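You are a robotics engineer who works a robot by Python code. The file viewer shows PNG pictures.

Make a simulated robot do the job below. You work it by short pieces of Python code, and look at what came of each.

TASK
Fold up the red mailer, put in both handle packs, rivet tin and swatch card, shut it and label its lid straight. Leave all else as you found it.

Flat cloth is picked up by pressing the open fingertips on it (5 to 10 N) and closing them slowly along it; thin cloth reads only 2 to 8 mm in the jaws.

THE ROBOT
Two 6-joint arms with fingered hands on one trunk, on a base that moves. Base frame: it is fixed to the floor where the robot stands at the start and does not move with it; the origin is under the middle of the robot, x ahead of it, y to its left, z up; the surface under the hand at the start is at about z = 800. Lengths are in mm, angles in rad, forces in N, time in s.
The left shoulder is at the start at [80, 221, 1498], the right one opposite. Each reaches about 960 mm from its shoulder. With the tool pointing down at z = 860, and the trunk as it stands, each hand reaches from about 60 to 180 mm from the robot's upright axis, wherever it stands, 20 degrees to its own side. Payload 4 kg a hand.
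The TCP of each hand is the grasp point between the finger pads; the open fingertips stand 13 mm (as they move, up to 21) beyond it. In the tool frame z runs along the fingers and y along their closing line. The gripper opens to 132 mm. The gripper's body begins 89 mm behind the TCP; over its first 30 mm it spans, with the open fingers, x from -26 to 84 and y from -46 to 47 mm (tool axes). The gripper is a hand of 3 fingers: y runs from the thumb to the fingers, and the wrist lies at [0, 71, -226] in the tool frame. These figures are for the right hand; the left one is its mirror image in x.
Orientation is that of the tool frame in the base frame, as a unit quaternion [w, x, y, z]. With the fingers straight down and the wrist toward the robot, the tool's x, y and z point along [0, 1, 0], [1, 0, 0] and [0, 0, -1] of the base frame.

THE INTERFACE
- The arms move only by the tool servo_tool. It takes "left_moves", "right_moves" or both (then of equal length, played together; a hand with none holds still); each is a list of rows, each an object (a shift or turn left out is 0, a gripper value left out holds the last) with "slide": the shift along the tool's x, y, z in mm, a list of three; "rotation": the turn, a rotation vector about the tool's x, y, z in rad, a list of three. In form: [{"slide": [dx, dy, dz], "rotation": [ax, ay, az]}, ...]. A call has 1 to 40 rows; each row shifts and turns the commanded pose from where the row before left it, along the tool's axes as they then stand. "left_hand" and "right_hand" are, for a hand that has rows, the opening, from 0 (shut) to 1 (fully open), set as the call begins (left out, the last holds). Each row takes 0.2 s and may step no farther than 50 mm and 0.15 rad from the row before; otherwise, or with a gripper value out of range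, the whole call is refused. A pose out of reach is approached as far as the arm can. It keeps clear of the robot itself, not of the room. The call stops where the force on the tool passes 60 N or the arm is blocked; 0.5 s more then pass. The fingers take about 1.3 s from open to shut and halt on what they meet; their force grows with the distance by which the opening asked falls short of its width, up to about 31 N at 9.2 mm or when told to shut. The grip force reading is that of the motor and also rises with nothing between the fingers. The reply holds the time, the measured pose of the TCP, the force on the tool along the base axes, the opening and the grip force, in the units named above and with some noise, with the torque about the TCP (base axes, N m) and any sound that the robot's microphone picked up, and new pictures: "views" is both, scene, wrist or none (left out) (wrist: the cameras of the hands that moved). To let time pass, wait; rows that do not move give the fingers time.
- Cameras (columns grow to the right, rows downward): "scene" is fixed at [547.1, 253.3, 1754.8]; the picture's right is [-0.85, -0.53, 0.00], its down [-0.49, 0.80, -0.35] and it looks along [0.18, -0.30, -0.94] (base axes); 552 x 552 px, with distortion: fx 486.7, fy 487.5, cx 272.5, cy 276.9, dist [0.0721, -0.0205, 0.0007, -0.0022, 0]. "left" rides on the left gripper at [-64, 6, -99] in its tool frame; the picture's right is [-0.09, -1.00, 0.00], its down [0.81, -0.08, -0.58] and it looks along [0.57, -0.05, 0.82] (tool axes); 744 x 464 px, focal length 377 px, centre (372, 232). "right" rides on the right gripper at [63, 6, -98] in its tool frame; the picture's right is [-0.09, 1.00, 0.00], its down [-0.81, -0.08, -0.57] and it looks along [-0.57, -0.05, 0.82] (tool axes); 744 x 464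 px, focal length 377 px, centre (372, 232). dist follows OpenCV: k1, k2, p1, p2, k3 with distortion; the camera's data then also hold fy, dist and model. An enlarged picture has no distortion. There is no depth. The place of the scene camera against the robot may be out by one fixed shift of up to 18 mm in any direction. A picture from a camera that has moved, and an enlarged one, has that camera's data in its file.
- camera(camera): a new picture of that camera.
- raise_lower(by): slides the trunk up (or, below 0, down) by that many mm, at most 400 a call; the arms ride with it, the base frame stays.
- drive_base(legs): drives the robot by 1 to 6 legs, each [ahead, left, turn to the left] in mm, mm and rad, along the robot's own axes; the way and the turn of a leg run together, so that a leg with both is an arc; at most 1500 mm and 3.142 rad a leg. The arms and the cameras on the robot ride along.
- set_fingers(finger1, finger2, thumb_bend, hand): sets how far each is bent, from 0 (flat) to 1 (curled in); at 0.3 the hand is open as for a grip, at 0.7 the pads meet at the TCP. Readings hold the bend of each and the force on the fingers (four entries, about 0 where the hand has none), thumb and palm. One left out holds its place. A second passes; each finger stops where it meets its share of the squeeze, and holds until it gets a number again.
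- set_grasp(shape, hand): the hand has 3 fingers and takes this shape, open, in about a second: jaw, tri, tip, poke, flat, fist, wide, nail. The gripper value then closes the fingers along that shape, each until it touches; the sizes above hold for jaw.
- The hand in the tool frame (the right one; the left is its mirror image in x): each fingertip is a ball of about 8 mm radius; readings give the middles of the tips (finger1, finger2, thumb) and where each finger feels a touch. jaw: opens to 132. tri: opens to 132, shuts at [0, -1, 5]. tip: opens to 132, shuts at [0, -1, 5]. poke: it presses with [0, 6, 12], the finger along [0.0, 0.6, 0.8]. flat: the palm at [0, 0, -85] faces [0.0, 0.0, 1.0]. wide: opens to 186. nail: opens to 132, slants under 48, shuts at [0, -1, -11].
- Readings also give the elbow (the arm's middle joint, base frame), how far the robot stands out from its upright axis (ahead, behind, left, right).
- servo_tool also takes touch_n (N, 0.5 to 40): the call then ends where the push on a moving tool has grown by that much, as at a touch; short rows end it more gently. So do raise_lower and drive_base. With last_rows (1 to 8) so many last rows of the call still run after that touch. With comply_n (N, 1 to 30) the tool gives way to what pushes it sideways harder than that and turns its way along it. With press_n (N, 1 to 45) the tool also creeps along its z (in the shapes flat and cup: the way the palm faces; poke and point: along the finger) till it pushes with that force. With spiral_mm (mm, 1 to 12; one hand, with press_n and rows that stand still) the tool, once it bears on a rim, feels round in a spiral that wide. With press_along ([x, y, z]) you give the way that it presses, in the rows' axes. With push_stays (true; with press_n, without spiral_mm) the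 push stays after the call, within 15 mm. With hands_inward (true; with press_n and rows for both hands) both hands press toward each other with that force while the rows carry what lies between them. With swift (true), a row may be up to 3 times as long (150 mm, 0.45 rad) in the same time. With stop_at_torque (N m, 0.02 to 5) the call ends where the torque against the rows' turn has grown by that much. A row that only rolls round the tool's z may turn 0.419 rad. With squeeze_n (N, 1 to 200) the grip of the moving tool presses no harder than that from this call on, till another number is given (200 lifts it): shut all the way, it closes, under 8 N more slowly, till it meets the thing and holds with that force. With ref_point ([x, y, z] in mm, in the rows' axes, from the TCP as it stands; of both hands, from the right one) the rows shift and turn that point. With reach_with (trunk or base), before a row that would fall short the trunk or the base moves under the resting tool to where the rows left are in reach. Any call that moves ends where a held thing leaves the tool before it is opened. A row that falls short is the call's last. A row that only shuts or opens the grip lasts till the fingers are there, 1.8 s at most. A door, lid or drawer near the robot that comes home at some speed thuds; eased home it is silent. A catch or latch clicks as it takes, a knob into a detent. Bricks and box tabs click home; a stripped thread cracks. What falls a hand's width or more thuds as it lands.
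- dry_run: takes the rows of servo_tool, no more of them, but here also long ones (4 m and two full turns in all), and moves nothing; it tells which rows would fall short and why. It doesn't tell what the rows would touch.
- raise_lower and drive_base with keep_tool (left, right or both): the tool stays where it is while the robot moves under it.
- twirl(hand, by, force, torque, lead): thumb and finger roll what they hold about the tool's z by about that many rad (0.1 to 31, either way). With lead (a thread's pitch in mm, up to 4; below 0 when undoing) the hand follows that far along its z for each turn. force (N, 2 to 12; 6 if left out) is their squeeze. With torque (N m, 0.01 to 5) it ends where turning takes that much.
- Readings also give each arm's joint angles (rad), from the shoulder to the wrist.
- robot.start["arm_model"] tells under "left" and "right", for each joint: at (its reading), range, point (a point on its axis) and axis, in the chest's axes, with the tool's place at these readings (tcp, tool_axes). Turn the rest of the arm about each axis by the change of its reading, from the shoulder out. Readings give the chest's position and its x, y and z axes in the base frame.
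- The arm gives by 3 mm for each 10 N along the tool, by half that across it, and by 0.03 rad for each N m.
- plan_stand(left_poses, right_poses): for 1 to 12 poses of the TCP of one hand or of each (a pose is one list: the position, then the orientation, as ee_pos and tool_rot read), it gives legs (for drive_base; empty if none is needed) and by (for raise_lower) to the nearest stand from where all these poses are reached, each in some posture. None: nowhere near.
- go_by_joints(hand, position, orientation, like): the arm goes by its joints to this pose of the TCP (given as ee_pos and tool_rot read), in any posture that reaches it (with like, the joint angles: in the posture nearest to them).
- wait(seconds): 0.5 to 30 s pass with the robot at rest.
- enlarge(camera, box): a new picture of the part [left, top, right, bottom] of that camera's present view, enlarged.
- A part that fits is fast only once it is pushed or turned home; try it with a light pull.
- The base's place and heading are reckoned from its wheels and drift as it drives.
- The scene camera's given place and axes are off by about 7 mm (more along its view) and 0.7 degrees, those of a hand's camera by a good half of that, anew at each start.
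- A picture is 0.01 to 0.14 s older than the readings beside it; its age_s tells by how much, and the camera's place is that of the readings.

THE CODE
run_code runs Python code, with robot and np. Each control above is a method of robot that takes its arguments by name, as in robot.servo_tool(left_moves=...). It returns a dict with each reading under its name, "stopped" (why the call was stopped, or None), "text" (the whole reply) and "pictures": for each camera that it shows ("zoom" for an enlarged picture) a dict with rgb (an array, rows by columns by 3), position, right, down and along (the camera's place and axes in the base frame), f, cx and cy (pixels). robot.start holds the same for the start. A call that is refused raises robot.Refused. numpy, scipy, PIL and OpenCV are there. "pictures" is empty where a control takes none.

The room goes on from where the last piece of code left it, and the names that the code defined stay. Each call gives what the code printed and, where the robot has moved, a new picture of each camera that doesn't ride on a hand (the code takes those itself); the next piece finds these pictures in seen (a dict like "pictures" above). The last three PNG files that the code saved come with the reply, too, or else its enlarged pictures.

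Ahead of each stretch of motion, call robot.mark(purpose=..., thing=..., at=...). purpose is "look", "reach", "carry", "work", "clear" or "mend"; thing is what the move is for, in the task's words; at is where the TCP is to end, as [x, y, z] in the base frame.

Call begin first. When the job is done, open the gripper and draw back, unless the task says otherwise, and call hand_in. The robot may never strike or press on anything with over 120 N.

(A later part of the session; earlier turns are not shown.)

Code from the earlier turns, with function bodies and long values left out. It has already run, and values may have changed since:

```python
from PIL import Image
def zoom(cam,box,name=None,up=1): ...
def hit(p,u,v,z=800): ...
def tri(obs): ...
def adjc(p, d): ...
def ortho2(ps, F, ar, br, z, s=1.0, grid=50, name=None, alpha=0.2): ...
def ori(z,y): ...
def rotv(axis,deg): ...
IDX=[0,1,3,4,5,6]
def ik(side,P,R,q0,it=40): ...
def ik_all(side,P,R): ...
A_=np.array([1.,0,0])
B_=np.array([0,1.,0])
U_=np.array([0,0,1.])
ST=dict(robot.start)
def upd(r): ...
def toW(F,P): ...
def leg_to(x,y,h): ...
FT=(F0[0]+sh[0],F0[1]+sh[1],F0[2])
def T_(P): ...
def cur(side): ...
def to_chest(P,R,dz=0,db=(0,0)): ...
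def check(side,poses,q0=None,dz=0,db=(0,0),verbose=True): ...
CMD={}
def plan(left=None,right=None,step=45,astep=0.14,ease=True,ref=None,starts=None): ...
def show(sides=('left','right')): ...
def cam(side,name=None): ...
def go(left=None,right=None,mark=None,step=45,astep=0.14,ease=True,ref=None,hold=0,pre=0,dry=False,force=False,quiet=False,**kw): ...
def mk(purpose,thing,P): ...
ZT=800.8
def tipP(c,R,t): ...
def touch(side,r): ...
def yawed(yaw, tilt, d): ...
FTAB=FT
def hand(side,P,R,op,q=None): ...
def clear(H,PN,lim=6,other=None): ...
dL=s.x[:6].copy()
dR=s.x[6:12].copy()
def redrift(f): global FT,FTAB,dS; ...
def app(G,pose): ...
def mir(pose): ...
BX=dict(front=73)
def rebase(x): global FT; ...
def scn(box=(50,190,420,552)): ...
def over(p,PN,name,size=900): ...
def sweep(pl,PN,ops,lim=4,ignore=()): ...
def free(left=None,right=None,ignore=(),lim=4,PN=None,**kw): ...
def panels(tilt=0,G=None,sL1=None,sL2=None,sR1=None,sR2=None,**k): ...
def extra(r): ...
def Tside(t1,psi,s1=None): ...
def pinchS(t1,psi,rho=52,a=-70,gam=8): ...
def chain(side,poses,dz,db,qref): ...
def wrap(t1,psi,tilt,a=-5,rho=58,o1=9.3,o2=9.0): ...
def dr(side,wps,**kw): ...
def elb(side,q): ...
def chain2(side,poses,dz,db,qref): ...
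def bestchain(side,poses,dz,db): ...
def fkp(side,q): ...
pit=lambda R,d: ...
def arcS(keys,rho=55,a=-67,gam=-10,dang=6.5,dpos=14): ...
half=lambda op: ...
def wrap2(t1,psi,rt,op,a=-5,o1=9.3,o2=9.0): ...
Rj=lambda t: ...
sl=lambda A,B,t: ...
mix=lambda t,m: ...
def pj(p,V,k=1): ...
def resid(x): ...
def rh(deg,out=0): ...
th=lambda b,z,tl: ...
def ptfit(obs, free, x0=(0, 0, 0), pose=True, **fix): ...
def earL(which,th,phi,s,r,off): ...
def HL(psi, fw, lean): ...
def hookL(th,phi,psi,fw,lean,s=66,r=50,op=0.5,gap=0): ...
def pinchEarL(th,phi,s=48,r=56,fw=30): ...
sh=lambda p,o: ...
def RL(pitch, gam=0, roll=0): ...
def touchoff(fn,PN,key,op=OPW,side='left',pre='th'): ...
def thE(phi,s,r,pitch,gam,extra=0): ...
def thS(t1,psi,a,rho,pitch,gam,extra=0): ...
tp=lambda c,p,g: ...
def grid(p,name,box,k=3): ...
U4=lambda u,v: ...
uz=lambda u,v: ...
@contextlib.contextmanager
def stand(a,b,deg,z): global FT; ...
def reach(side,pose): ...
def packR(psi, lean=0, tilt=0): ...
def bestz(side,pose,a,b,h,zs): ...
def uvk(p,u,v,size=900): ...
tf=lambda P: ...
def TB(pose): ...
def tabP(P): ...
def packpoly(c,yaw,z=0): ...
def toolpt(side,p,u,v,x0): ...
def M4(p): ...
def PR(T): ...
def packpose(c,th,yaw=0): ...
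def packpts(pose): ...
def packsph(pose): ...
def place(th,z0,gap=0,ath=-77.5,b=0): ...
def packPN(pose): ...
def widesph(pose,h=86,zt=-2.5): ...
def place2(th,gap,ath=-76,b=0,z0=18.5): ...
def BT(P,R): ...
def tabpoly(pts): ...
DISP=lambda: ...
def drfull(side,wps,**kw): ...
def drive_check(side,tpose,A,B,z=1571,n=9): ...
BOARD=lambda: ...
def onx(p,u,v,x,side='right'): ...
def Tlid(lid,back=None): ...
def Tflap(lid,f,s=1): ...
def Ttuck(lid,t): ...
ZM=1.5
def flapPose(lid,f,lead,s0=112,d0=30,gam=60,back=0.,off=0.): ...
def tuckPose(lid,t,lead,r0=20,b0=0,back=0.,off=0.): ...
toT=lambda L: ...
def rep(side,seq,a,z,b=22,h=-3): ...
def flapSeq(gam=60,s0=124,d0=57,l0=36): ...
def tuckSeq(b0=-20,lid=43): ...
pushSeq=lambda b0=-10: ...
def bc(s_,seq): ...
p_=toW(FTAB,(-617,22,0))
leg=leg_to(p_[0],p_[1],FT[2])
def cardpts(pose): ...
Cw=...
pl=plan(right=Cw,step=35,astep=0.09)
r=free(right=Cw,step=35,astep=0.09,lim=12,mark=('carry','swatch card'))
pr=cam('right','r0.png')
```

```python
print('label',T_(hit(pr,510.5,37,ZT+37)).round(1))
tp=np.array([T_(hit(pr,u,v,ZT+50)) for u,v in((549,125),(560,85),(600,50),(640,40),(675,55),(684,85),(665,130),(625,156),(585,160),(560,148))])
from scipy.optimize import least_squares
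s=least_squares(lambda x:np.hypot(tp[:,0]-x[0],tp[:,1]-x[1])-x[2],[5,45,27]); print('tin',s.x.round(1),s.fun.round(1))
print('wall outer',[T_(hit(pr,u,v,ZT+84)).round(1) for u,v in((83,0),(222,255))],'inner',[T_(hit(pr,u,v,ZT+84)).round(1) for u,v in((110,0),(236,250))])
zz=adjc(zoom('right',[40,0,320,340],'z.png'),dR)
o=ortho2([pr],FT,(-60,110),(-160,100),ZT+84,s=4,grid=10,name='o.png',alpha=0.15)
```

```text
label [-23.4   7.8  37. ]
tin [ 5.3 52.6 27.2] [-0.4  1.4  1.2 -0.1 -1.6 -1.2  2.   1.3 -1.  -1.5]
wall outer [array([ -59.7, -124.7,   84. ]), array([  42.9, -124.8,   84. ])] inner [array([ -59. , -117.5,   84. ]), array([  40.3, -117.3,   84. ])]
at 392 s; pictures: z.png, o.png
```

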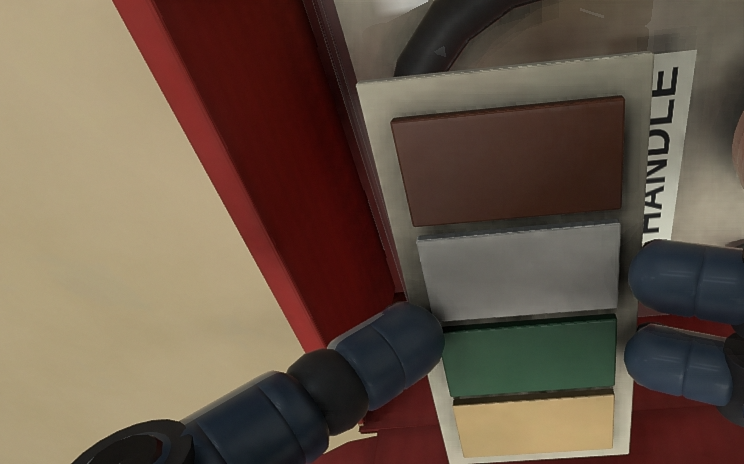

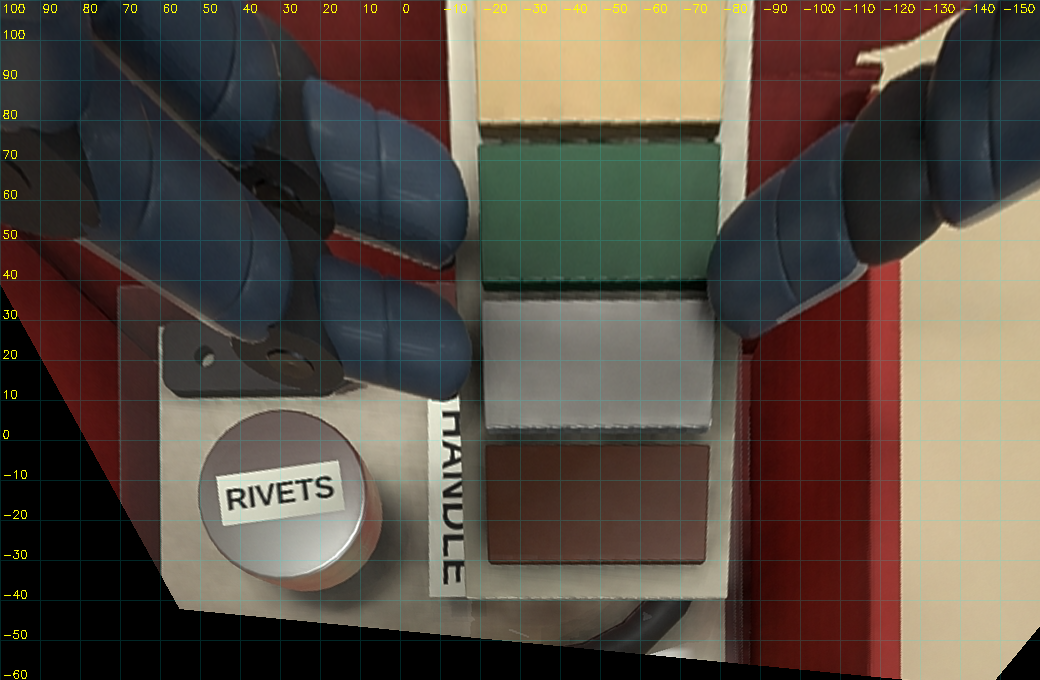

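```python
redrift((1.5,9,0))
Rv=yawed(90,0,A_)
Dw=[(np.array([11,-49,85.]),yawed(90,5,A_)),(np.array([13,-49,45.]),Rv)]
print(drfull('right',Dw,step=22))
r=go(right=Dw,step=22,mark=('carry','swatch card'))
print(ST['right_finger forces'],ST['right_ft_force'])
if abs(ST['right_ft_force'][2])<2.5:
    r=go(right=[(np.array([13,-49,31.]),Rv)],step=3,ease=False,touch_n=2.5,mark=('carry','swatch card'))
pr=cam('right','r0.png')
```

```text
('OK', 0.1, 0.33, 'elb', 244, 'q2min', np.float64(0.29))
  right err [ 0.1 -0.5 -0.9] [ 0.2 -0.2 -0.1]
right: P[ 13.1 -49.5  44.1] z[ 0.  0. -1.] y[0. 1. 0.] F[0.2 0.4 0.3] w42.8 gf5.7 ff[2.8, 2.1, 0.0, 0.0, 4.9, 0.1] tips[[0.9, -17.8, 54.8], [25.4, -17.9, 54.7], [13.1, -76.4, 56.3]]
[2.8, 2.1, 0.0, 0.0, 4.9, 0.1] [0.3, 0.3, 0.3]
  right err [-0.2  1.1  5.1] [ 0.3 -0.3 -0.1]
 >> ["stopped in row 5 (right hand): the force on the tool changed by as much as was asked; the commanded pose now lies on the row's line, as far along as the tool got"]
right: P[ 12.8 -47.9  36.1] z[ 0.01  0.01 -1.  ] y[0.   1.   0.01] F[0.2 0.2 2.5] w42.8 gf5.9 ff[3.0, 3.1, 0.0, 0.0, 6.1, 0.1] tips[[0.6, -16.1, 46.9], [25.1, -16.2, 46.8], [12.7, -74.7, 48.3]]
at 395 s; pictures: scene, r0.png
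```

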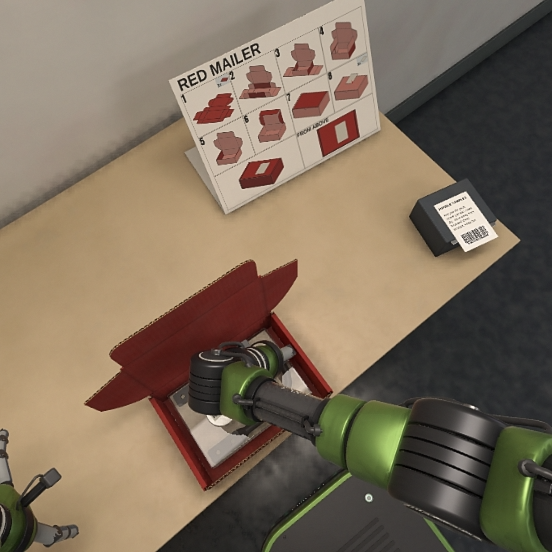

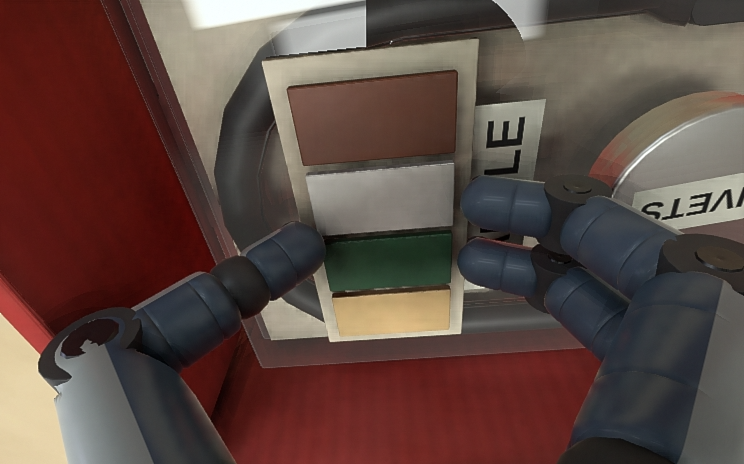

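```python
CMD.clear()
P0,R0=cur('right'); PL,RL_=cur('left')
preL=flapPose(0,0,48,124,57,60,back=95); preR=mir(preL)
print(preL[0].round(0),preL[1].round(2))
Rw=[(P0+[0,0,4],R0),(P0+[0,1,45],R0),(np.array([5,-52,118.]),yawed(84,12,A_)),(np.array([-15,-140,175.]),sl(yawed(84,12,A_),preR[1],0.45)),preR]
Lw=[preL]
print(drfull('right',Rw),drfull('left',Lw))
pl=plan(left=Lw,right=Rw)
print(len(pl['right'][1]),sweep({'right':pl['right']},panels(**BX),{'right':0.6},lim=12))
print([clear(widesph(p),panels(**BX),20) for p in pl['left'][1]][::3])
print([p[0].round(0).tolist() for p in pl['right'][1]])
```

```text
[ 38. 238. 259.] [[-0.42  0.67  0.62]
 [ 0.33  0.74 -0.58]
 [-0.85 -0.04 -0.53]]
('right hand would fall short: row 10, 11, 12, 13, 14, 15, 16, 17, 18, 19 (row 10: joint 5 at its end (1 is at t', 61.0, 0.0, 'elb', 237, 'q2min', np.float64(0.07)) ('left hand would fall short: row 4, 5, 6, 7 (row 4: joint 5 at its end (1 is at the shoulder); short by 10.0 mm', 30.2, 0.0, 'elb', 299, 'q2min', np.float64(0.12))
22 {}
[{}, {}, {}, {}, {}, {}, {}, {}]
[[13.0, -47.0, 60.0], [11.0, -48.0, 96.0], [6.0, -51.0, 116.0], [2.0, -57.0, 127.0], [-1.0, -65.0, 136.0], [-5.0, -75.0, 143.0], [-8.0, -86.0, 149.0], [-10.0, -99.0, 155.0], [-13.0, -112.0, 160.0], [-14.0, -124.0, 166.0], [-15.0, -136.0, 172.0], [-15.0, -146.0, 180.0], [-13.0, -156.0, 187.0], [-11.0, -166.0, 195.0], [-7.0, -176.0, 203.0], [-3.0, -186.0, 211.0], [3.0, -196.0, 220.0], [10.0, -206.0, 228.0], [17.0, -215.0, 237.0], [25.0, -225.0, 246.0], [34.0, -234.0, 254.0], [38.0, -238.0, 259.0]]
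at 395 s; pictures: scene
```

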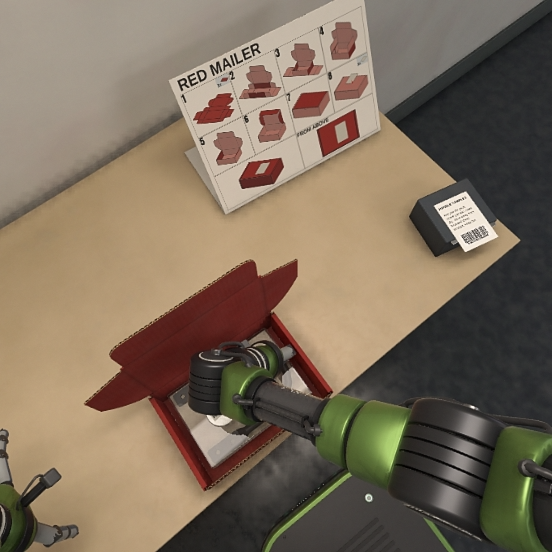

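```python
def jblend(side,A,B,qA=None,n=4):
    qA=np.array(ST[side+'_joint angles']) if qA is None else qA
    qA,e=ik(side,*to_chest(np.array(A[0],float),A[1]),qA)
    sols=[q for q in ik_all(side,*to_chest(np.array(B[0],float),B[1]))]
    qB=min(sols,key=lambda q:np.abs(q-qA).sum())
    return [fkp(side,qA+(qB-qA)*t) for t in np.linspace(0,1,n+1)[1:-1]]+[B],qB
preL=flapPose(0,0,54,124,57,60,back=95); preR=mir(preL)
top=(np.array([3,-52,120.]),yawed(84,13,A_))
jr,qR=jblend('right',top,preR); jl,qL=jblend('left',cur('left'),preL)
print([p[0].round(0).tolist() for p in jr],[p[0].round(0).tolist() for p in jl],qR.round(2),qL.round(2))
Rw=[(P0+[0,0,4],R0),(P0+[0,1,45],R0),top]+jr; Lw=jl
print(drfull('right',Rw),drfull('left',Lw))
pl=plan(left=Lw,right=Rw)
print(len(pl['right'][1]),sweep({'right':pl['right']},panels(**BX),{'right':0.6},lim=15))
print([clear(widesph(p),panels(**BX),20) for p in pl['left'][1]][::3])
```

```text
[[8.0, -88.0, 113.0], [20.0, -125.0, 137.0], [32.0, -171.0, 187.0], [33.0, -231.0, 259.0]] [[57.0, 295.0, 154.0], [51.0, 269.0, 177.0], [44.0, 247.0, 213.0], [33.0, 231.0, 259.0]] [ 0.48 -0.01  0.    1.62  1.16 -1.88  0.32] [ 0.51  0.03  0.    1.58  1.15 -1.92  0.3 ]
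('OK', 0.1, 0.13, 'elb', 235, 'q2min', np.float64(-0.01)) ('OK', 0.0, 0.08, 'elb', 273, 'q2min', np.float64(0.03))
23 {'r:thM-spineR': (14.2, 1), 'r:thM-innerR': (14.2, 1), 'r:thD-innerR': (4.1, 9), 'r:thT-outerR': (6.0, 10), 'r:thD-spineR': (4.1, 9), 'r:thT-spineR': (1.6, 9), 'r:thT-innerR': (1.6, 9), 'r:thD-earFR': (11.5, 9), 'r:thT-earFR': (10.2, 9), 'r:thD-outerR': (7.1, 9), 'r:f1T-flapR': (14.5, 18)}
[{}, {}, {}, {}, {}, {}, {}, {}]
at 395 s; pictures: scene
```

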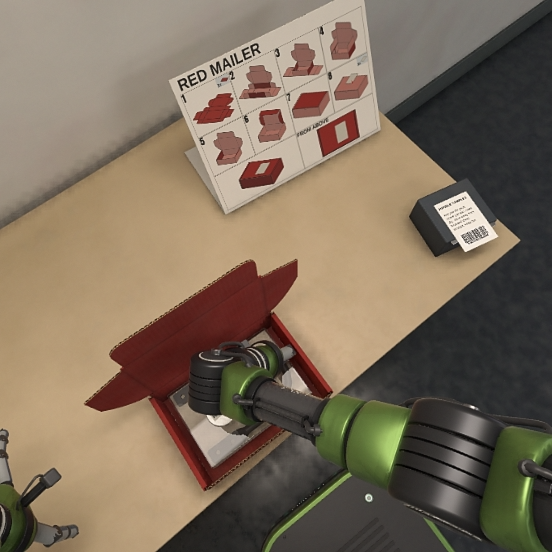

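```python
preL=(np.array([28,232,228.]),flapPose(0,0,58,124,57,60)[1]); preR=mir(preL)
jr,qR=jblend('right',top,preR); jl,qL=jblend('left',cur('left'),preL)
jr=[(np.array([-8,-88,136.]),rotv(-B_,4)@jr[0][1]),(np.array([-5,-135,158.]),jr[1][1]),(np.array([10,-185,190.]),jr[2][1]),preR]
Rw=[(P0+[0,0,4],R0),(P0+[0,1,45],R0),top]+jr; Lw=jl
print(drfull('right',Rw),drfull('left',Lw))
pl=plan(left=Lw,right=Rw)
c=sweep({'right':pl['right']},panels(**BX),{'right':0.6},lim=13); print(len(pl['right'][1]),c)
print([clear(widesph(p),panels(**BX),20) for p in pl['left'][1]][::3],clear(hand('right',*preR,1.0),panels(**BX),25))
assert not c
# release first so that the nails do not lift the card
mk('clear','swatch card',P0+[0,0,2.5])
r=upd(robot.servo_tool(right_moves=[{'slide':[0,0,-2.5]},{'slide':[0,0,0]}],right_hand=0.39)); extra(r); show(['right']); CMD.clear()
pr=cam('right','r0.png')
```

```text
('OK', 0.1, 0.12, 'elb', 234, 'q2min', np.float64(-0.05)) ('OK', 0.0, 0.12, 'elb', 261, 'q2min', np.float64(-0.01))
23 {}
[{}, {}, {}, {}, {}, {}, {}, {}] {}
right: P[ 12.1 -48.4  36.7] z[ 0.01  0.01 -1.  ] y[0.   1.   0.01] F[ 0.6 -0.6  0.7] w50.9 gf0.0 ff[0.0, 0.0, 0.0, 0.0, 0.0, 0.0] tips[[0.2, -14.0, 44.8], [25.2, -14.2, 45.8], [12.5, -82.8, 46.8]]
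at 396 s; pictures: scene, r0.png
```

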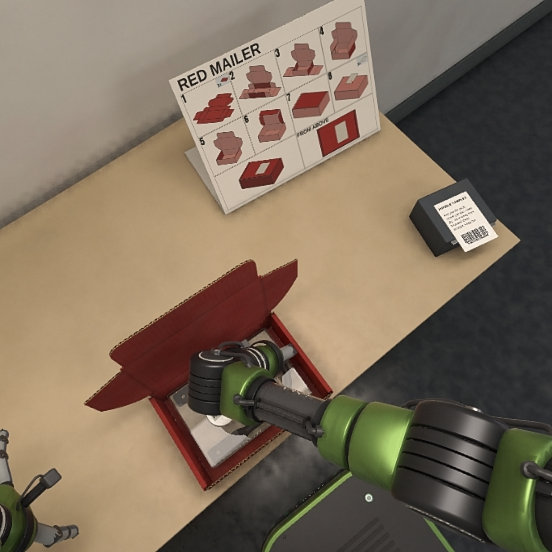

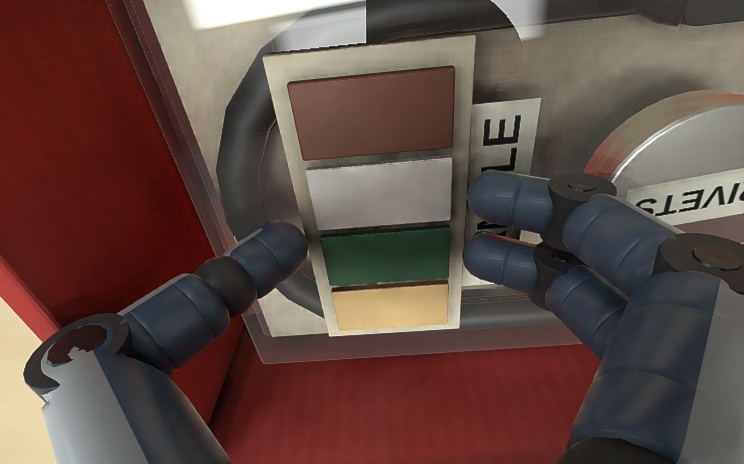

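```python
P0,R0=cur('right')
Rw=[(P0+[0,1,42],R0),top]+jr
r=go(left=Lw,right=Rw,mark=('reach','red mailer','right'))
try:
    r=upd(robot.set_grasp(shape='jaw',hand='both'))
except robot.Refused as e:
    print('refused',e)
    r=upd(robot.set_grasp(shape='jaw',hand='left')); r=upd(robot.set_grasp(shape='jaw',hand='right'))
show()
pr=cam('right','r0.png'); pl_=cam('left','l0.png'); ps_=scn((60,230,360,530)); over(ps_,panels(**BX),'o.png',1000)
```

```text
left err [ 0.  -1.8  1.1] [ 0.  -0.1  0.2]
  right err [0.6 1.6 2.9] [-0.6  0.4  0.2]
left: P[ 28.  230.2 229.1] z[ 0.71 -0.46 -0.54] y[ 0.53  0.85 -0.03] F[-0.1 -0.  -0.1] w159.5 gf0.1 ff[0.0, 0.1, 0.1, 0.0, 0.1, 0.1] tips[[77.6, 305.0, 239.3], [66.7, 310.8, 218.2], [-23.5, 156.2, 233.4]]
right: P[  28.6 -230.4  230.9] z[ 0.7   0.46 -0.55] y[ 0.53 -0.85 -0.02] F[ 0.6 -0.9 -0.3] w51.1 gf0.2 ff[0.1, 0.0, 0.0, 0.0, 0.1, 0.0] tips[[47.1, -259.9, 244.5], [34.3, -266.0, 224.9], [2.9, -206.2, 236.9]]
refused no such shape or hand
left: P[ 28.  230.2 229.1] z[ 0.71 -0.46 -0.54] y[ 0.53  0.85 -0.03] F[ 0.1 -0.7  0.1] w131.9 gf0.1 ff[0.0, 0.1, 0.2, 0.0, 0.0, 0.0] tips[[75.4, 287.2, 234.3], [65.5, 294.8, 214.7], [-8.2, 164.0, 229.6]]
right: P[  28.5 -230.2  231. ] z[ 0.7   0.46 -0.55] y[ 0.53 -0.85 -0.02] F[ 0.  -0.3  0.2] w129.8 gf0.1 ff[0.0, 0.1, 0.0, 0.0, 0.0, 0.1] tips[[77.2, -285.3, 236.3], [65.8, -291.6, 215.9], [-8.3, -165.5, 230.6]]
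at 404 s; pictures: scene, r0.png, l0.png, o.png
```

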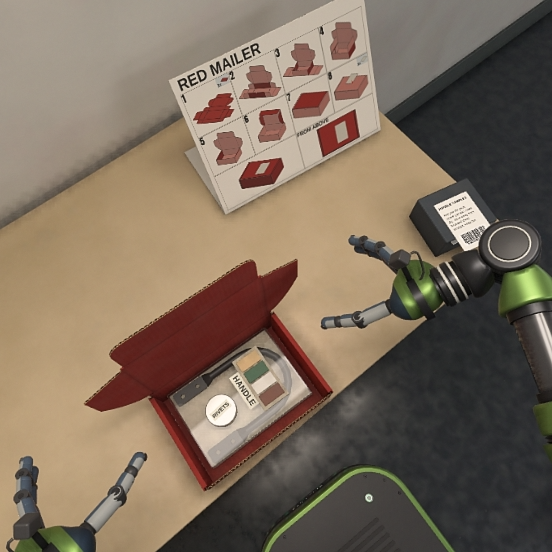

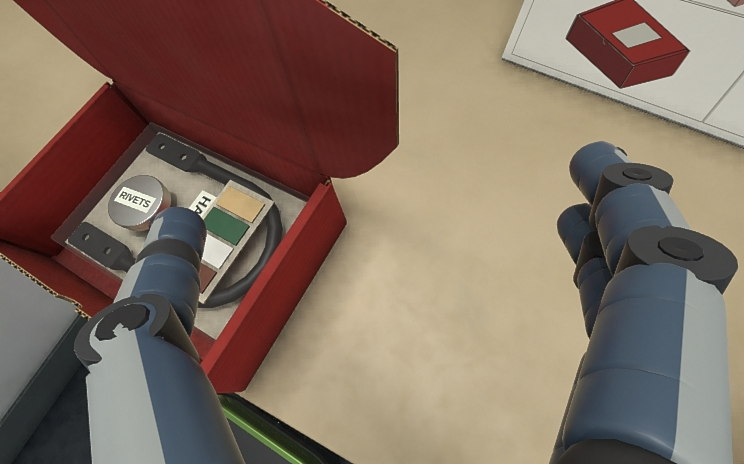

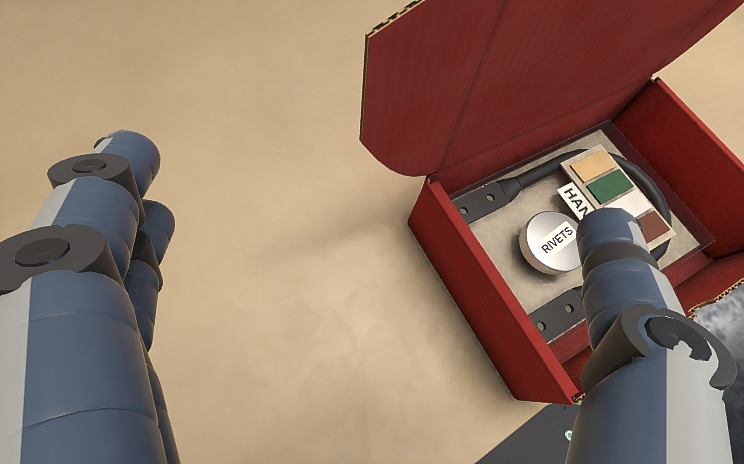

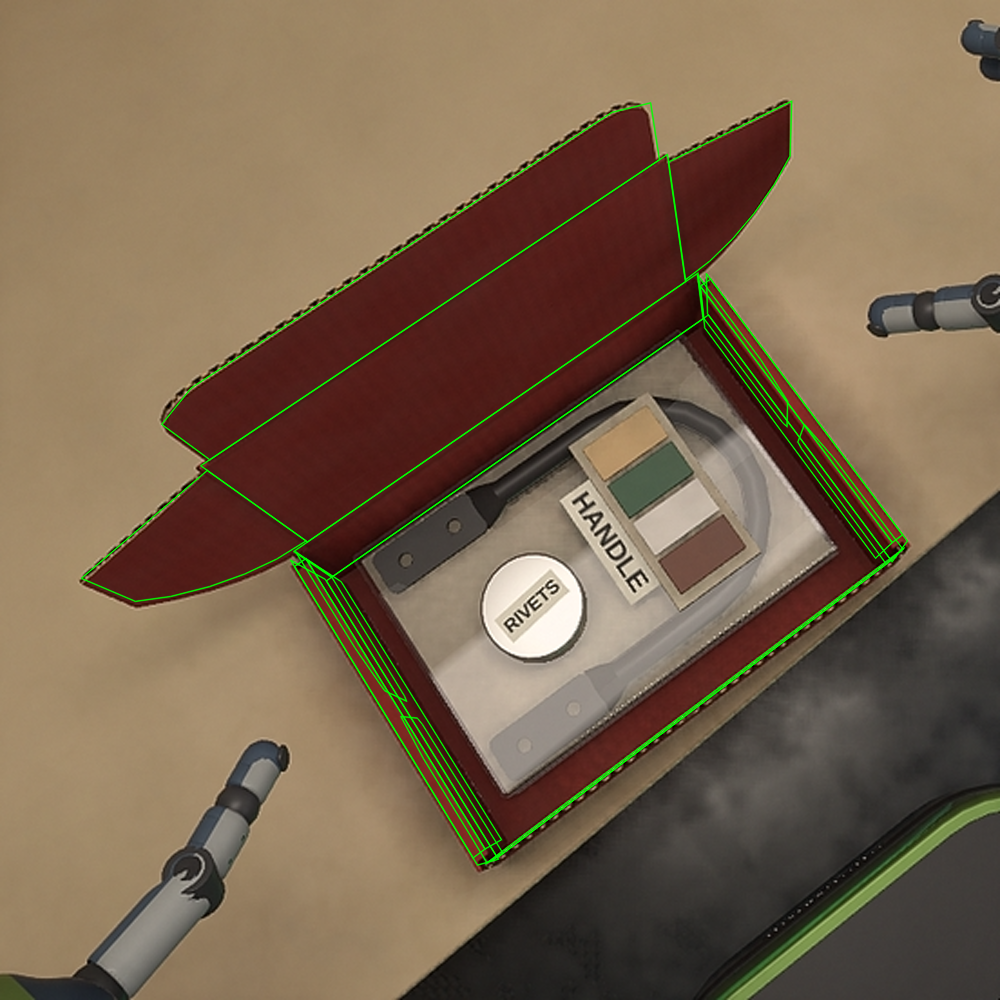

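```python
PNs={k:v for k,v in panels(**BX).items() if not k.startswith('ear')}
zr=adjc(zoom('right',[0,0,420,420]),dR); zl=adjc(zoom('left',[340,0,744,420]),dL)
over(zr,PNs,'zr.png',1488); over(zl,PNs,'zl.png',1488)
```

```text
at 404 s; pictures: zr.png, zl.png
```

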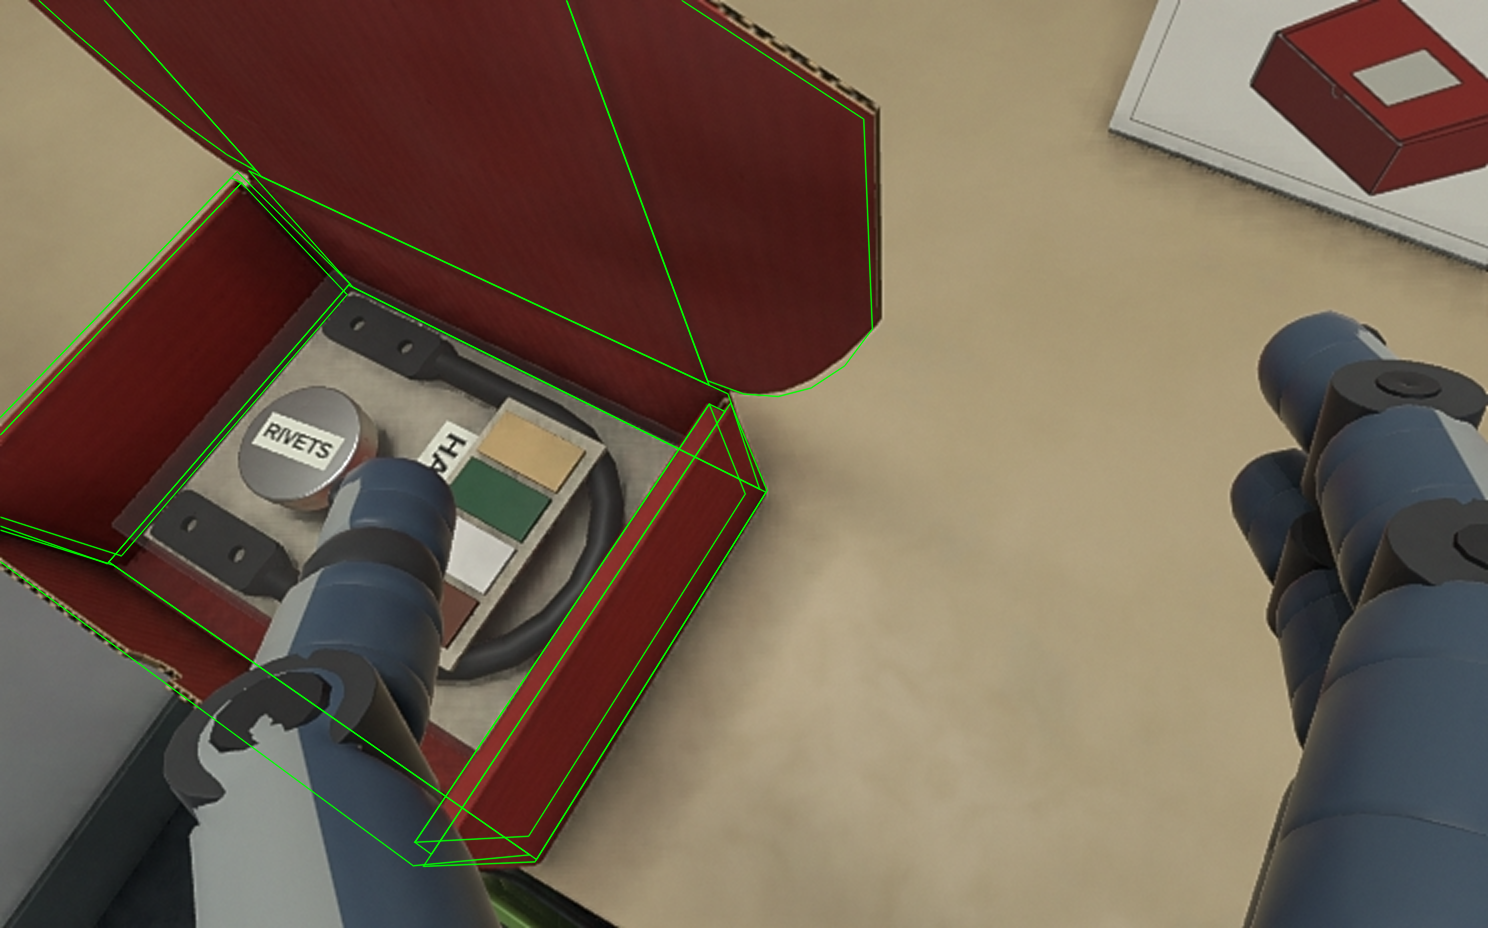

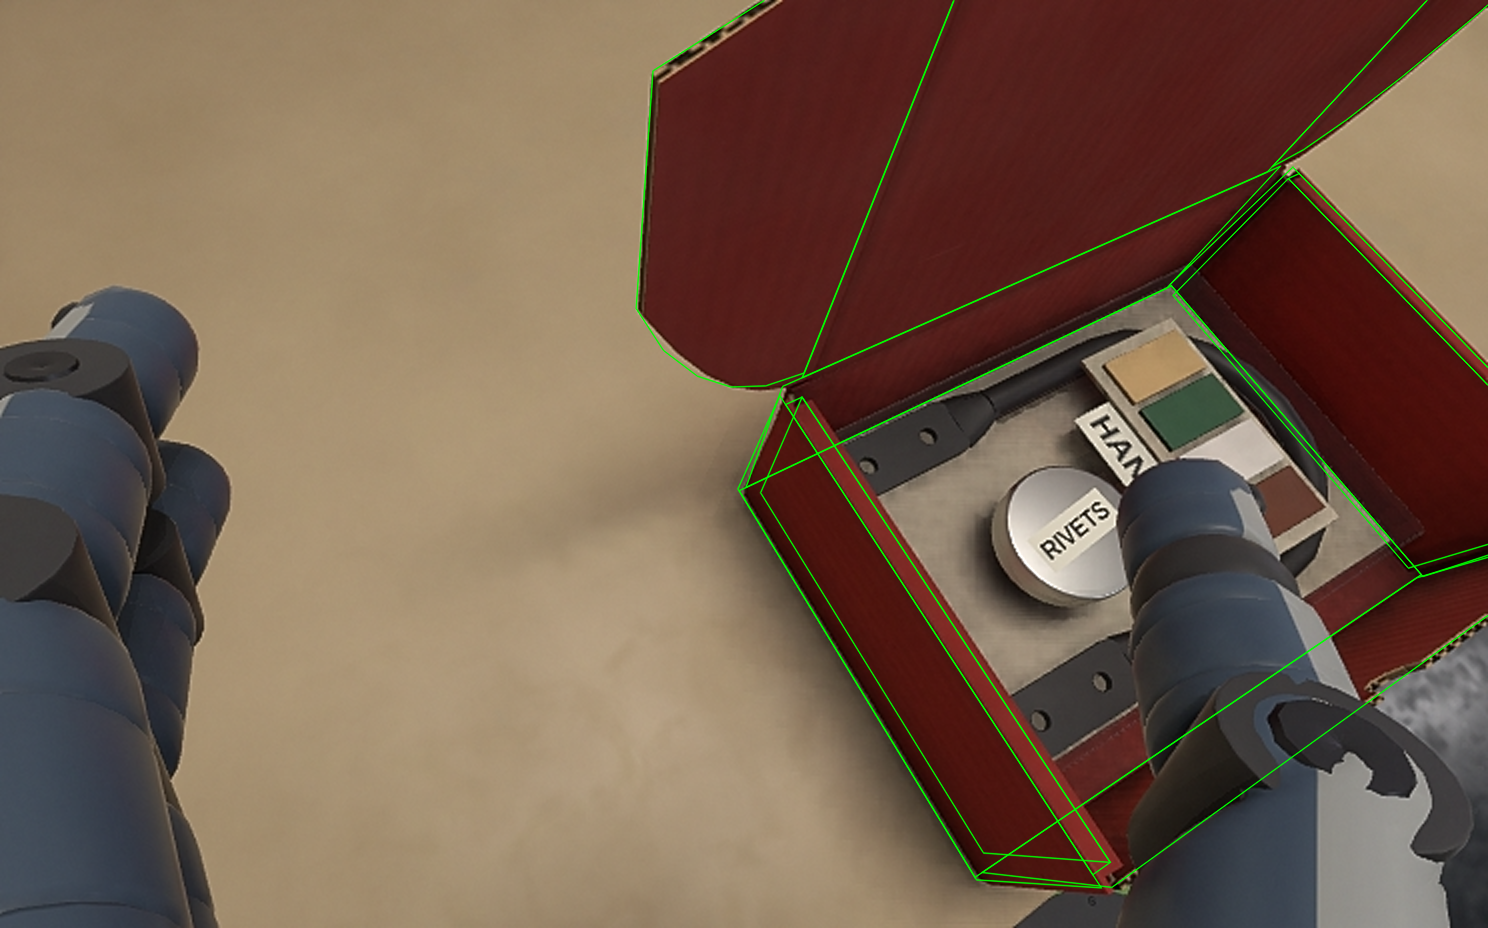

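```python
K=lambda p,u,v: uvk(p,u,v,1488)
for a_,b_ in (((510,398),(1083,360)),((607,445),(1172,318)),((357,323),(868,465)),((406,348),(928,436)),((189,523),(1040,719)),((237,553),(1102,682)),((243,180),(790,392)),((722,398),(1288,172))):
    Pw,e=tri([K(zr,*a_),K(zl,*b_)]); print(T_(Pw).round(1),np.round(e,1))
S1=lambda u,v: uvk(ps_,u,v,1000)
for nm,h,a_,b_ in (('Rtop',zr,(876,111),(790,102)),('Rlow',zr,(879,320),(792,157)),('Ltop',zl,(656,77),(82,582)),('Llow',zl,(641,310),(135,605))):
    Pw,e=tri([K(h,*a_),S1(*b_)]); print(nm,T_(Pw).round(1),np.round(e,1))
print(panels(**BX)['flapL'].round(1))
```

```text
[ 65.1 -22.3  38.2] [0.2 0.2]
[ 65.1 -76.7  38.9] [1. 1.]
[68.  87.8 23.9] [0.5 0.5]
[68.1 55.1 23.2] [0.5 0.5]
[-52.3  87.1  23.7] [0.3 0.3]
[-52.4  55.1  23.6] [0.3 0.3]
[ 89.9 130.4  81.3] [0.9 0.9]
[  90.4 -131.2   82.4] [0.8 0.8]
Rtop [ 102.7 -195.4  225.5] [1.7 1.7]
Rlow [  97.7 -195.8  161.8] [1.9 1.9]
Ltop [ 99.3 195.4 226.5] [0. 0.]
Llow [ 95.4 195.2 162. ] [0.2 0.2]
[[ 94.4 123.   84.4]
 [ 94.5 140.   87.4]
 [ 95.  156.   97.4]
 [ 95.8 171.  113.4]
 [ 96.8 185.  135.3]
 [ 98.  195.  159.3]
 [101.2 195.  226.2]
 [102.3 123.  250.2]]
at 404 s; pictures: none, as the robot has not moved
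```

```python
rebase((-0.3,-0.3,0.25)); BX['lid']=0.25
def flapPose(lid,f,lead,s0=124,d0=53,gam=60,back=0.,off=0.,mode='x'):
    g=np.radians(gam); R=ori(-(np.cos(g)*A_+np.sin(g)*B_),-U_)
    ax=A_ if mode=='c' else (np.sin(g)*A_-np.cos(g)*B_)
    R=rotv(ax,lead)@R
    P,R=tipP((171+s0,123+d0,ZM+off),R,(0,-0.5,5+back))
    return app(Tflap(lid,f,1),(P,R))
for mode in 'cx':
  for gam in (55,62,70):
    for ld in (36,42):
        g=flapPose(0.25,0,ld,gam=gam,mode=mode); w1=sh(g,np.array([-4,34,0.]))
        print(mode,gam,ld,g[1][:,2].round(2),g[1][:,1].round(2),drfull('left',[w1,g]),drfull('right',[mir(w1),mir(g)])[2],clear(hand('left',*g,0.22),panels(**BX),9))
```

```text
box in table frame [-122.3   -1.7] -2.75
c 55 36 [ 0.45 -0.66 -0.6 ] [ 0.81  0.59 -0.04] ('OK', 0.1, 0.04, 'elb', 285, 'q2min', np.float64(0.08)) 0.07 {'f2D-flapL': 5.1, 'f2T-flapL': 4.1}
c 55 42 [ 0.52 -0.61 -0.6 ] [ 0.74  0.67 -0.04] ('OK', 0.1, 0.11, 'elb', 289, 'q2min', np.float64(0.09)) 0.14 {'f2D-flapL': 3.4, 'f2T-flapL': 2.1, 'thT-flapL': 7.9}
c 62 36 [ 0.5  -0.71 -0.49] [ 0.81  0.59 -0.04] ('OK', 0.1, 0.06, 'elb', 285, 'q2min', np.float64(0.08)) 0.09 {'f2D-flapL': 5.4, 'f2T-flapL': 4.9}
c 62 42 [ 0.57 -0.66 -0.5 ] [ 0.74  0.67 -0.04] ('OK', 0.2, 0.12, 'elb', 288, 'q2min', np.float64(0.09)) 0.16 {'f2D-flapL': 3.6, 'f2T-flapL': 2.9, 'thT-flapL': 7.9}
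c 70 36 [ 0.54 -0.76 -0.37] [ 0.81  0.59 -0.04] ('OK', 0.1, 0.07, 'elb', 285, 'q2min', np.float64(0.07)) 0.09 {'f2D-flapL': 5.9, 'f2T-flapL': 5.8}
c 70 42 [ 0.61 -0.7  -0.37] [ 0.74  0.67 -0.04] ('OK', 0.1, 0.12, 'elb', 283, 'q2min', np.float64(0.07)) 0.16 {'f1D-flapL': 8.3, 'f2D-flapL': 4.0, 'f2T-flapL': 3.9, 'thT-flapL': 7.9}
x 55 36 [ 0.56 -0.66 -0.49] [0.82 0.48 0.3 ] ('OK', 0.0, 0.12, 'elb', 276, 'q2min', np.float64(0.05)) 0.15 {'f1D-flapL': 7.3, 'f1T-flapL': 8.2, 'f2D-flapL': 8.1, 'f2T-flapL': 8.2}
x 55 42 [ 0.65 -0.61 -0.46] [0.76 0.55 0.35] ('OK', 0.0, 0.18, 'elb', 274, 'q2min', np.float64(0.04)) 0.22 {'f1D-flapL': 4.8, 'f1T-flapL': 6.7, 'f2D-flapL': 6.5, 'f2T-flapL': 6.7, 'thT-flapL': 7.9}
x 62 36 [ 0.57 -0.71 -0.41] [0.82 0.52 0.24] ('OK', 0.0, 0.11, 'elb', 277, 'q2min', np.float64(0.05)) 0.14 {'f1D-flapL': 7.3, 'f1T-flapL': 8.2, 'f2D-flapL': 8.1, 'f2T-flapL': 8.2}
x 62 42 [ 0.65 -0.66 -0.38] [0.76 0.59 0.28] ('OK', 0.0, 0.18, 'elb', 275, 'q2min', np.float64(0.04)) 0.22 {'f1D-flapL': 4.6, 'f1T-flapL': 6.7, 'f2D-flapL': 6.5, 'f2T-flapL': 6.7, 'thT-flapL': 7.9}
x 70 36 [ 0.57 -0.76 -0.3 ] [0.82 0.55 0.16] ('OK', 0.1, 0.1, 'elb', 278, 'q2min', np.float64(0.05)) 0.13 {'f1D-flapL': 7.3, 'f1T-flapL': 8.2, 'f2D-flapL': 8.0, 'f2T-flapL': 8.2}
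x 70 42 [ 0.66 -0.7  -0.29] [0.75 0.63 0.19] ('OK', 0.0, 0.17, 'elb', 275, 'q2min', np.float64(0.04)) 0.2 {'f1D-flapL': 4.7, 'f1T-flapL': 6.7, 'f2D-flapL': 6.4, 'f2T-flapL': 6.7, 'thT-flapL': 7.9}
at 404 s; pictures: scene
```

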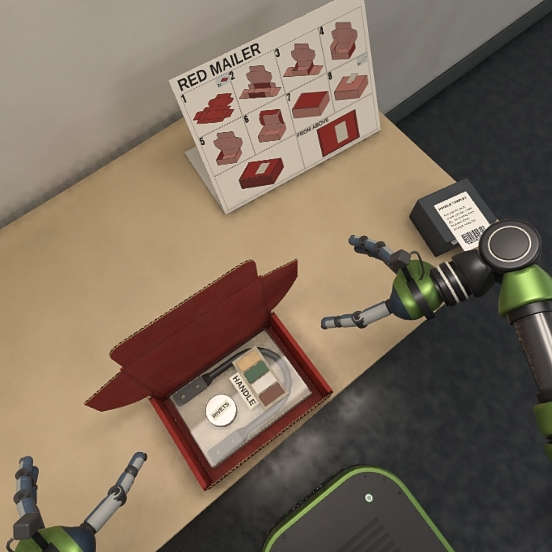

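```python
FOLD=[(0,36),(6,42),(14,47),(28,42),(45,28),(62,14),(80,0),(96,-10)]
LIDS=[(13,59),(26,56),(39,52),(52,48)]
F_=lambda lid,f,ld,g=62,**k: flapPose(lid,f,ld,gam=g,**k)
seq=[(0.25,f,F_(0.25,f,ld)) for f,ld in FOLD]+[(l,96,F_(l,96,-10,g)) for l,g in LIDS]
for l,f,p in seq:
    PN=panels(**{**BX,'lid':l,'fL':f,'fR':f}); H=hand('left',*p,0.03)
    c={k:v for k,v in clear(H,PN,14,other=hand('right',*mir(p),0.03)).items() if 'flapL' not in k}
    print(l,f,p[0].round(0),p[1][:,2].round(2),c)
g=seq[0][2]; w1=sh(g,np.array([-4,34,0.]))
W=[w1]+[p for _,_,p in seq]
print(drfull('left',W),drfull('right',[mir(p) for p in W]))
pl=plan(left=W); w,mm,qs=check('left',pl['left'][1]); print(np.array(qs)[:,IDX].round(1))
pl=plan(left=[w1,g],right=[mir(w1),mir(g)],step=25,astep=0.1)
for op in (1.0,0.6,0.25): print(op,len(pl['left'][1]),sweep(pl,panels(**BX),{'left':op,'right':op},lim=6))
```

```text
0.25 0 [ 97. 180. 207.] [ 0.57 -0.71 -0.41] {}
0.25 6 [ 90. 179. 208.] [ 0.72 -0.58 -0.38] {}
0.25 14 [ 82. 177. 208.] [ 0.84 -0.41 -0.36] {}
0.25 28 [ 70. 171. 209.] [ 0.88 -0.27 -0.39] {}
0.25 45 [ 58. 161. 209.] [ 0.86 -0.22 -0.46] {}
0.25 62 [ 49. 148. 210.] [ 0.85 -0.19 -0.5 ] {}
0.25 80 [ 44. 132. 210.] [ 0.85 -0.15 -0.51] {}
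0.25 96 [ 43. 117. 210.] [ 0.86 -0.08 -0.5 ] {}
13 96 [ 16. 117. 196.] [ 0.93 -0.08 -0.35] {}
26 96 [ -7. 117. 176.] [ 0.98 -0.09 -0.18] {}
39 96 [-26. 117. 151.] [ 1.   -0.09 -0.03] {}
52 96 [-39. 117. 122.] [ 0.99 -0.1   0.13] {}
('OK', 0.1, 0.11, 'elb', 218, 'q2min', np.float64(-0.33)) ('OK', 0.1, 0.14, 'elb', 219, 'q2min', np.float64(-0.33))
 left: n=19 ik err 0.1 margin 0.11 jump 0.40 q_end [-0.   -0.05  0.    0.6   2.31 -1.33 -1.21]
[[ 0.5  0.1  1.4  1.1 -1.8  0.2]
 [ 0.5  0.1  1.3  1.1 -1.9 -0. ]
 [ 0.5  0.2  1.1  1.  -1.9 -0.2]
 [ 0.4  0.3  1.   1.  -1.9 -0.3]
 [ 0.4  0.3  1.   1.  -1.9 -0.4]
 [ 0.4  0.2  1.1  1.  -1.8 -0.3]
 [ 0.3  0.1  1.3  1.  -1.6 -0.2]
 [ 0.3  0.   1.4  1.1 -1.5 -0.1]
 [ 0.3 -0.1  1.5  1.1 -1.4 -0. ]
 [ 0.2 -0.1  1.6  1.1 -1.3  0.1]
 [ 0.2 -0.2  1.6  1.1 -1.2  0.3]
 [ 0.1 -0.2  1.7  1.1 -1.1  0.4]
 [ 0.1 -0.2  1.7  1.2 -1.   0.5]
 [-0.  -0.3  1.7  1.3 -0.8  0.4]
 [-0.  -0.3  1.6  1.6 -0.8  0. ]
 [-0.  -0.3  1.4  1.9 -0.8 -0.4]
 [-0.  -0.3  1.2  2.1 -1.  -0.7]
 [-0.  -0.2  0.9  2.3 -1.2 -1. ]
 [-0.  -0.   0.6  2.3 -1.3 -1.2]]
1.0 8 {}
0.6 8 {}
0.25 8 {}
at 404 s; pictures: scene
```

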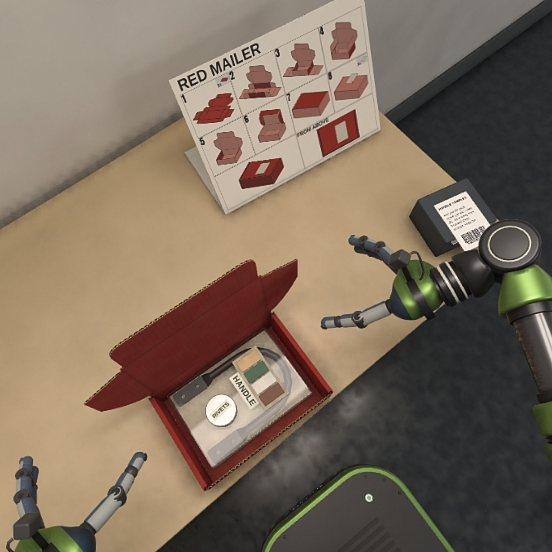

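```python
r=go(left=[w1,g],right=[mir(w1),mir(g)],step=25,astep=0.1,left_hand=0.2,right_hand=0.2,mark=('reach','red mailer'))
pr=cam('right'); pl_=cam('left')
PNs={k:v for k,v in panels(**BX).items() if not k.startswith('ear')}
over(pr,PNs,'zr.png',900); over(pl_,PNs,'zl.png',900)
```

```text
left err [-0.5  0.5 -0.1] [0.2 0.3 0.1]
  right err [ 1.1 -2.  -0.5] [-0.2 -0.2 -0.1]
left: P[ 96.2 180.3 207.4] z[ 0.57 -0.71 -0.41] y[0.82 0.52 0.23] F[0.5 0.1 0.6] w25.2 gf0.0 ff[0.0, 0.0, 0.1, 0.1, 0.0, 0.1] tips[[113.8, 182.1, 221.2], [112.5, 192.7, 199.7], [83.1, 169.8, 202.1]]
right: P[  97.8 -181.8  207. ] z[ 0.57  0.71 -0.41] y[ 0.82 -0.52  0.24] F[ 0.4 -0.  -0.2] w27.5 gf0.1 ff[0.0, 0.1, 0.1, 0.1, 0.0, 0.0] tips[[119.5, -183.4, 220.7], [118.5, -194.5, 199.1], [83.7, -169.2, 200.6]]
at 406 s; pictures: scene, zr.png, zl.png
```

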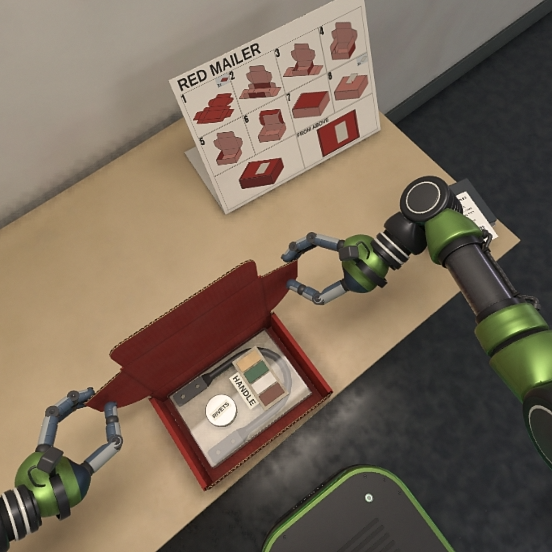

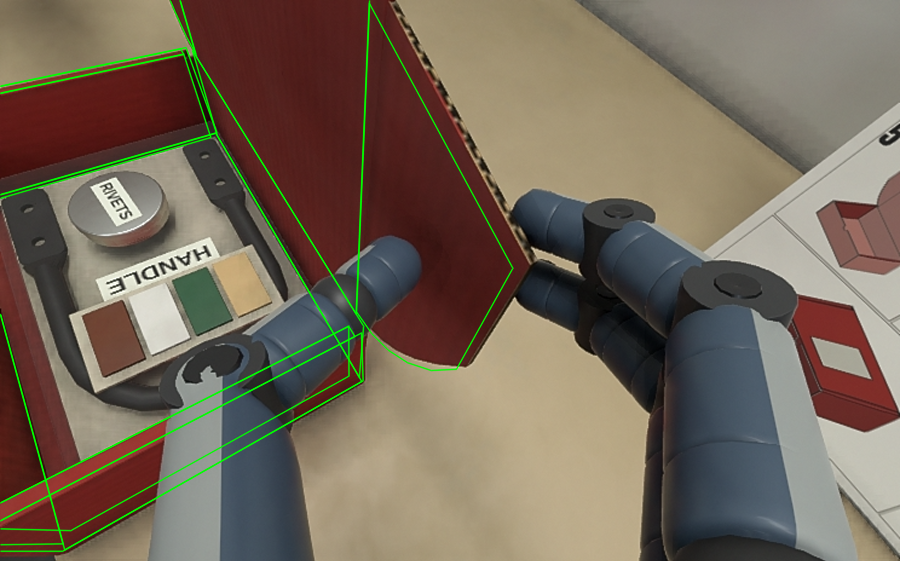

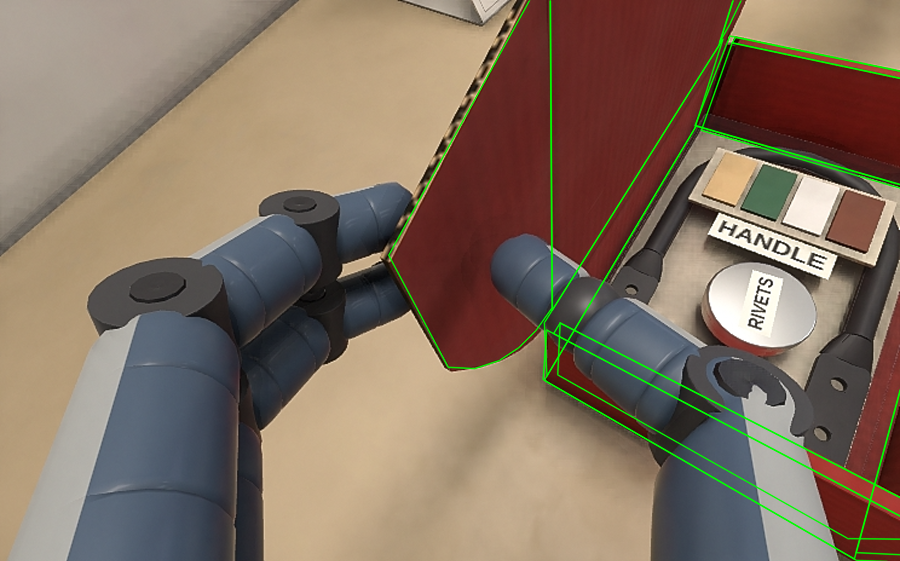

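```python
z3=[{'slide':[0,0,0]}]*3
mk('reach','red mailer',cur('right')[0])
r=upd(robot.servo_tool(left_moves=z3,right_moves=z3,left_hand=0,right_hand=0,squeeze_n=26)); extra(r); show()
print(touch('left',r)); print(touch('right',r))
pr=cam('right'); pl_=cam('left')
over(pr,PNs,'zr.png',900); over(pl_,PNs,'zl.png',900)
```

```text
left: P[ 96.4 177.  205.7] z[ 0.57 -0.71 -0.41] y[0.82 0.52 0.23] F[ 0.1 -2.4  0.2] w2.6 gf26.0 ff[10.5, 10.2, 0.1, 0.1, 21.1, 0.0] tips[[107.1, 172.3, 216.1], [105.1, 183.2, 194.7], [92.0, 171.8, 203.2]]
right: P[  97.2 -180.6  206.3] z[ 0.57  0.72 -0.41] y[ 0.82 -0.52  0.24] F[-0.2  3.  -0.4] w2.9 gf25.4 ff[10.6, 9.7, 0.0, 0.1, 20.6, 0.0] tips[[107.4, -175.7, 216.3], [107.1, -186.6, 195.1], [92.8, -175.4, 203.4]]
[([101.1, 172.6, 216.6], [-6.0, 0.3, 0.5]), ([99.8, 182.4, 196.5], [-5.3, -0.7, 1.8]), ([98.0, 172.1, 203.4], [6.0, 0.3, 0.2])]
[([101.6, -175.6, 216.8], [-5.8, 0.1, 0.5]), ([99.9, -185.5, 197.5], [-7.1, 1.1, 2.3]), ([99.1, -175.5, 203.7], [6.3, -0.1, 0.3])]
at 408 s; pictures: scene, zr.png, zl.png
```

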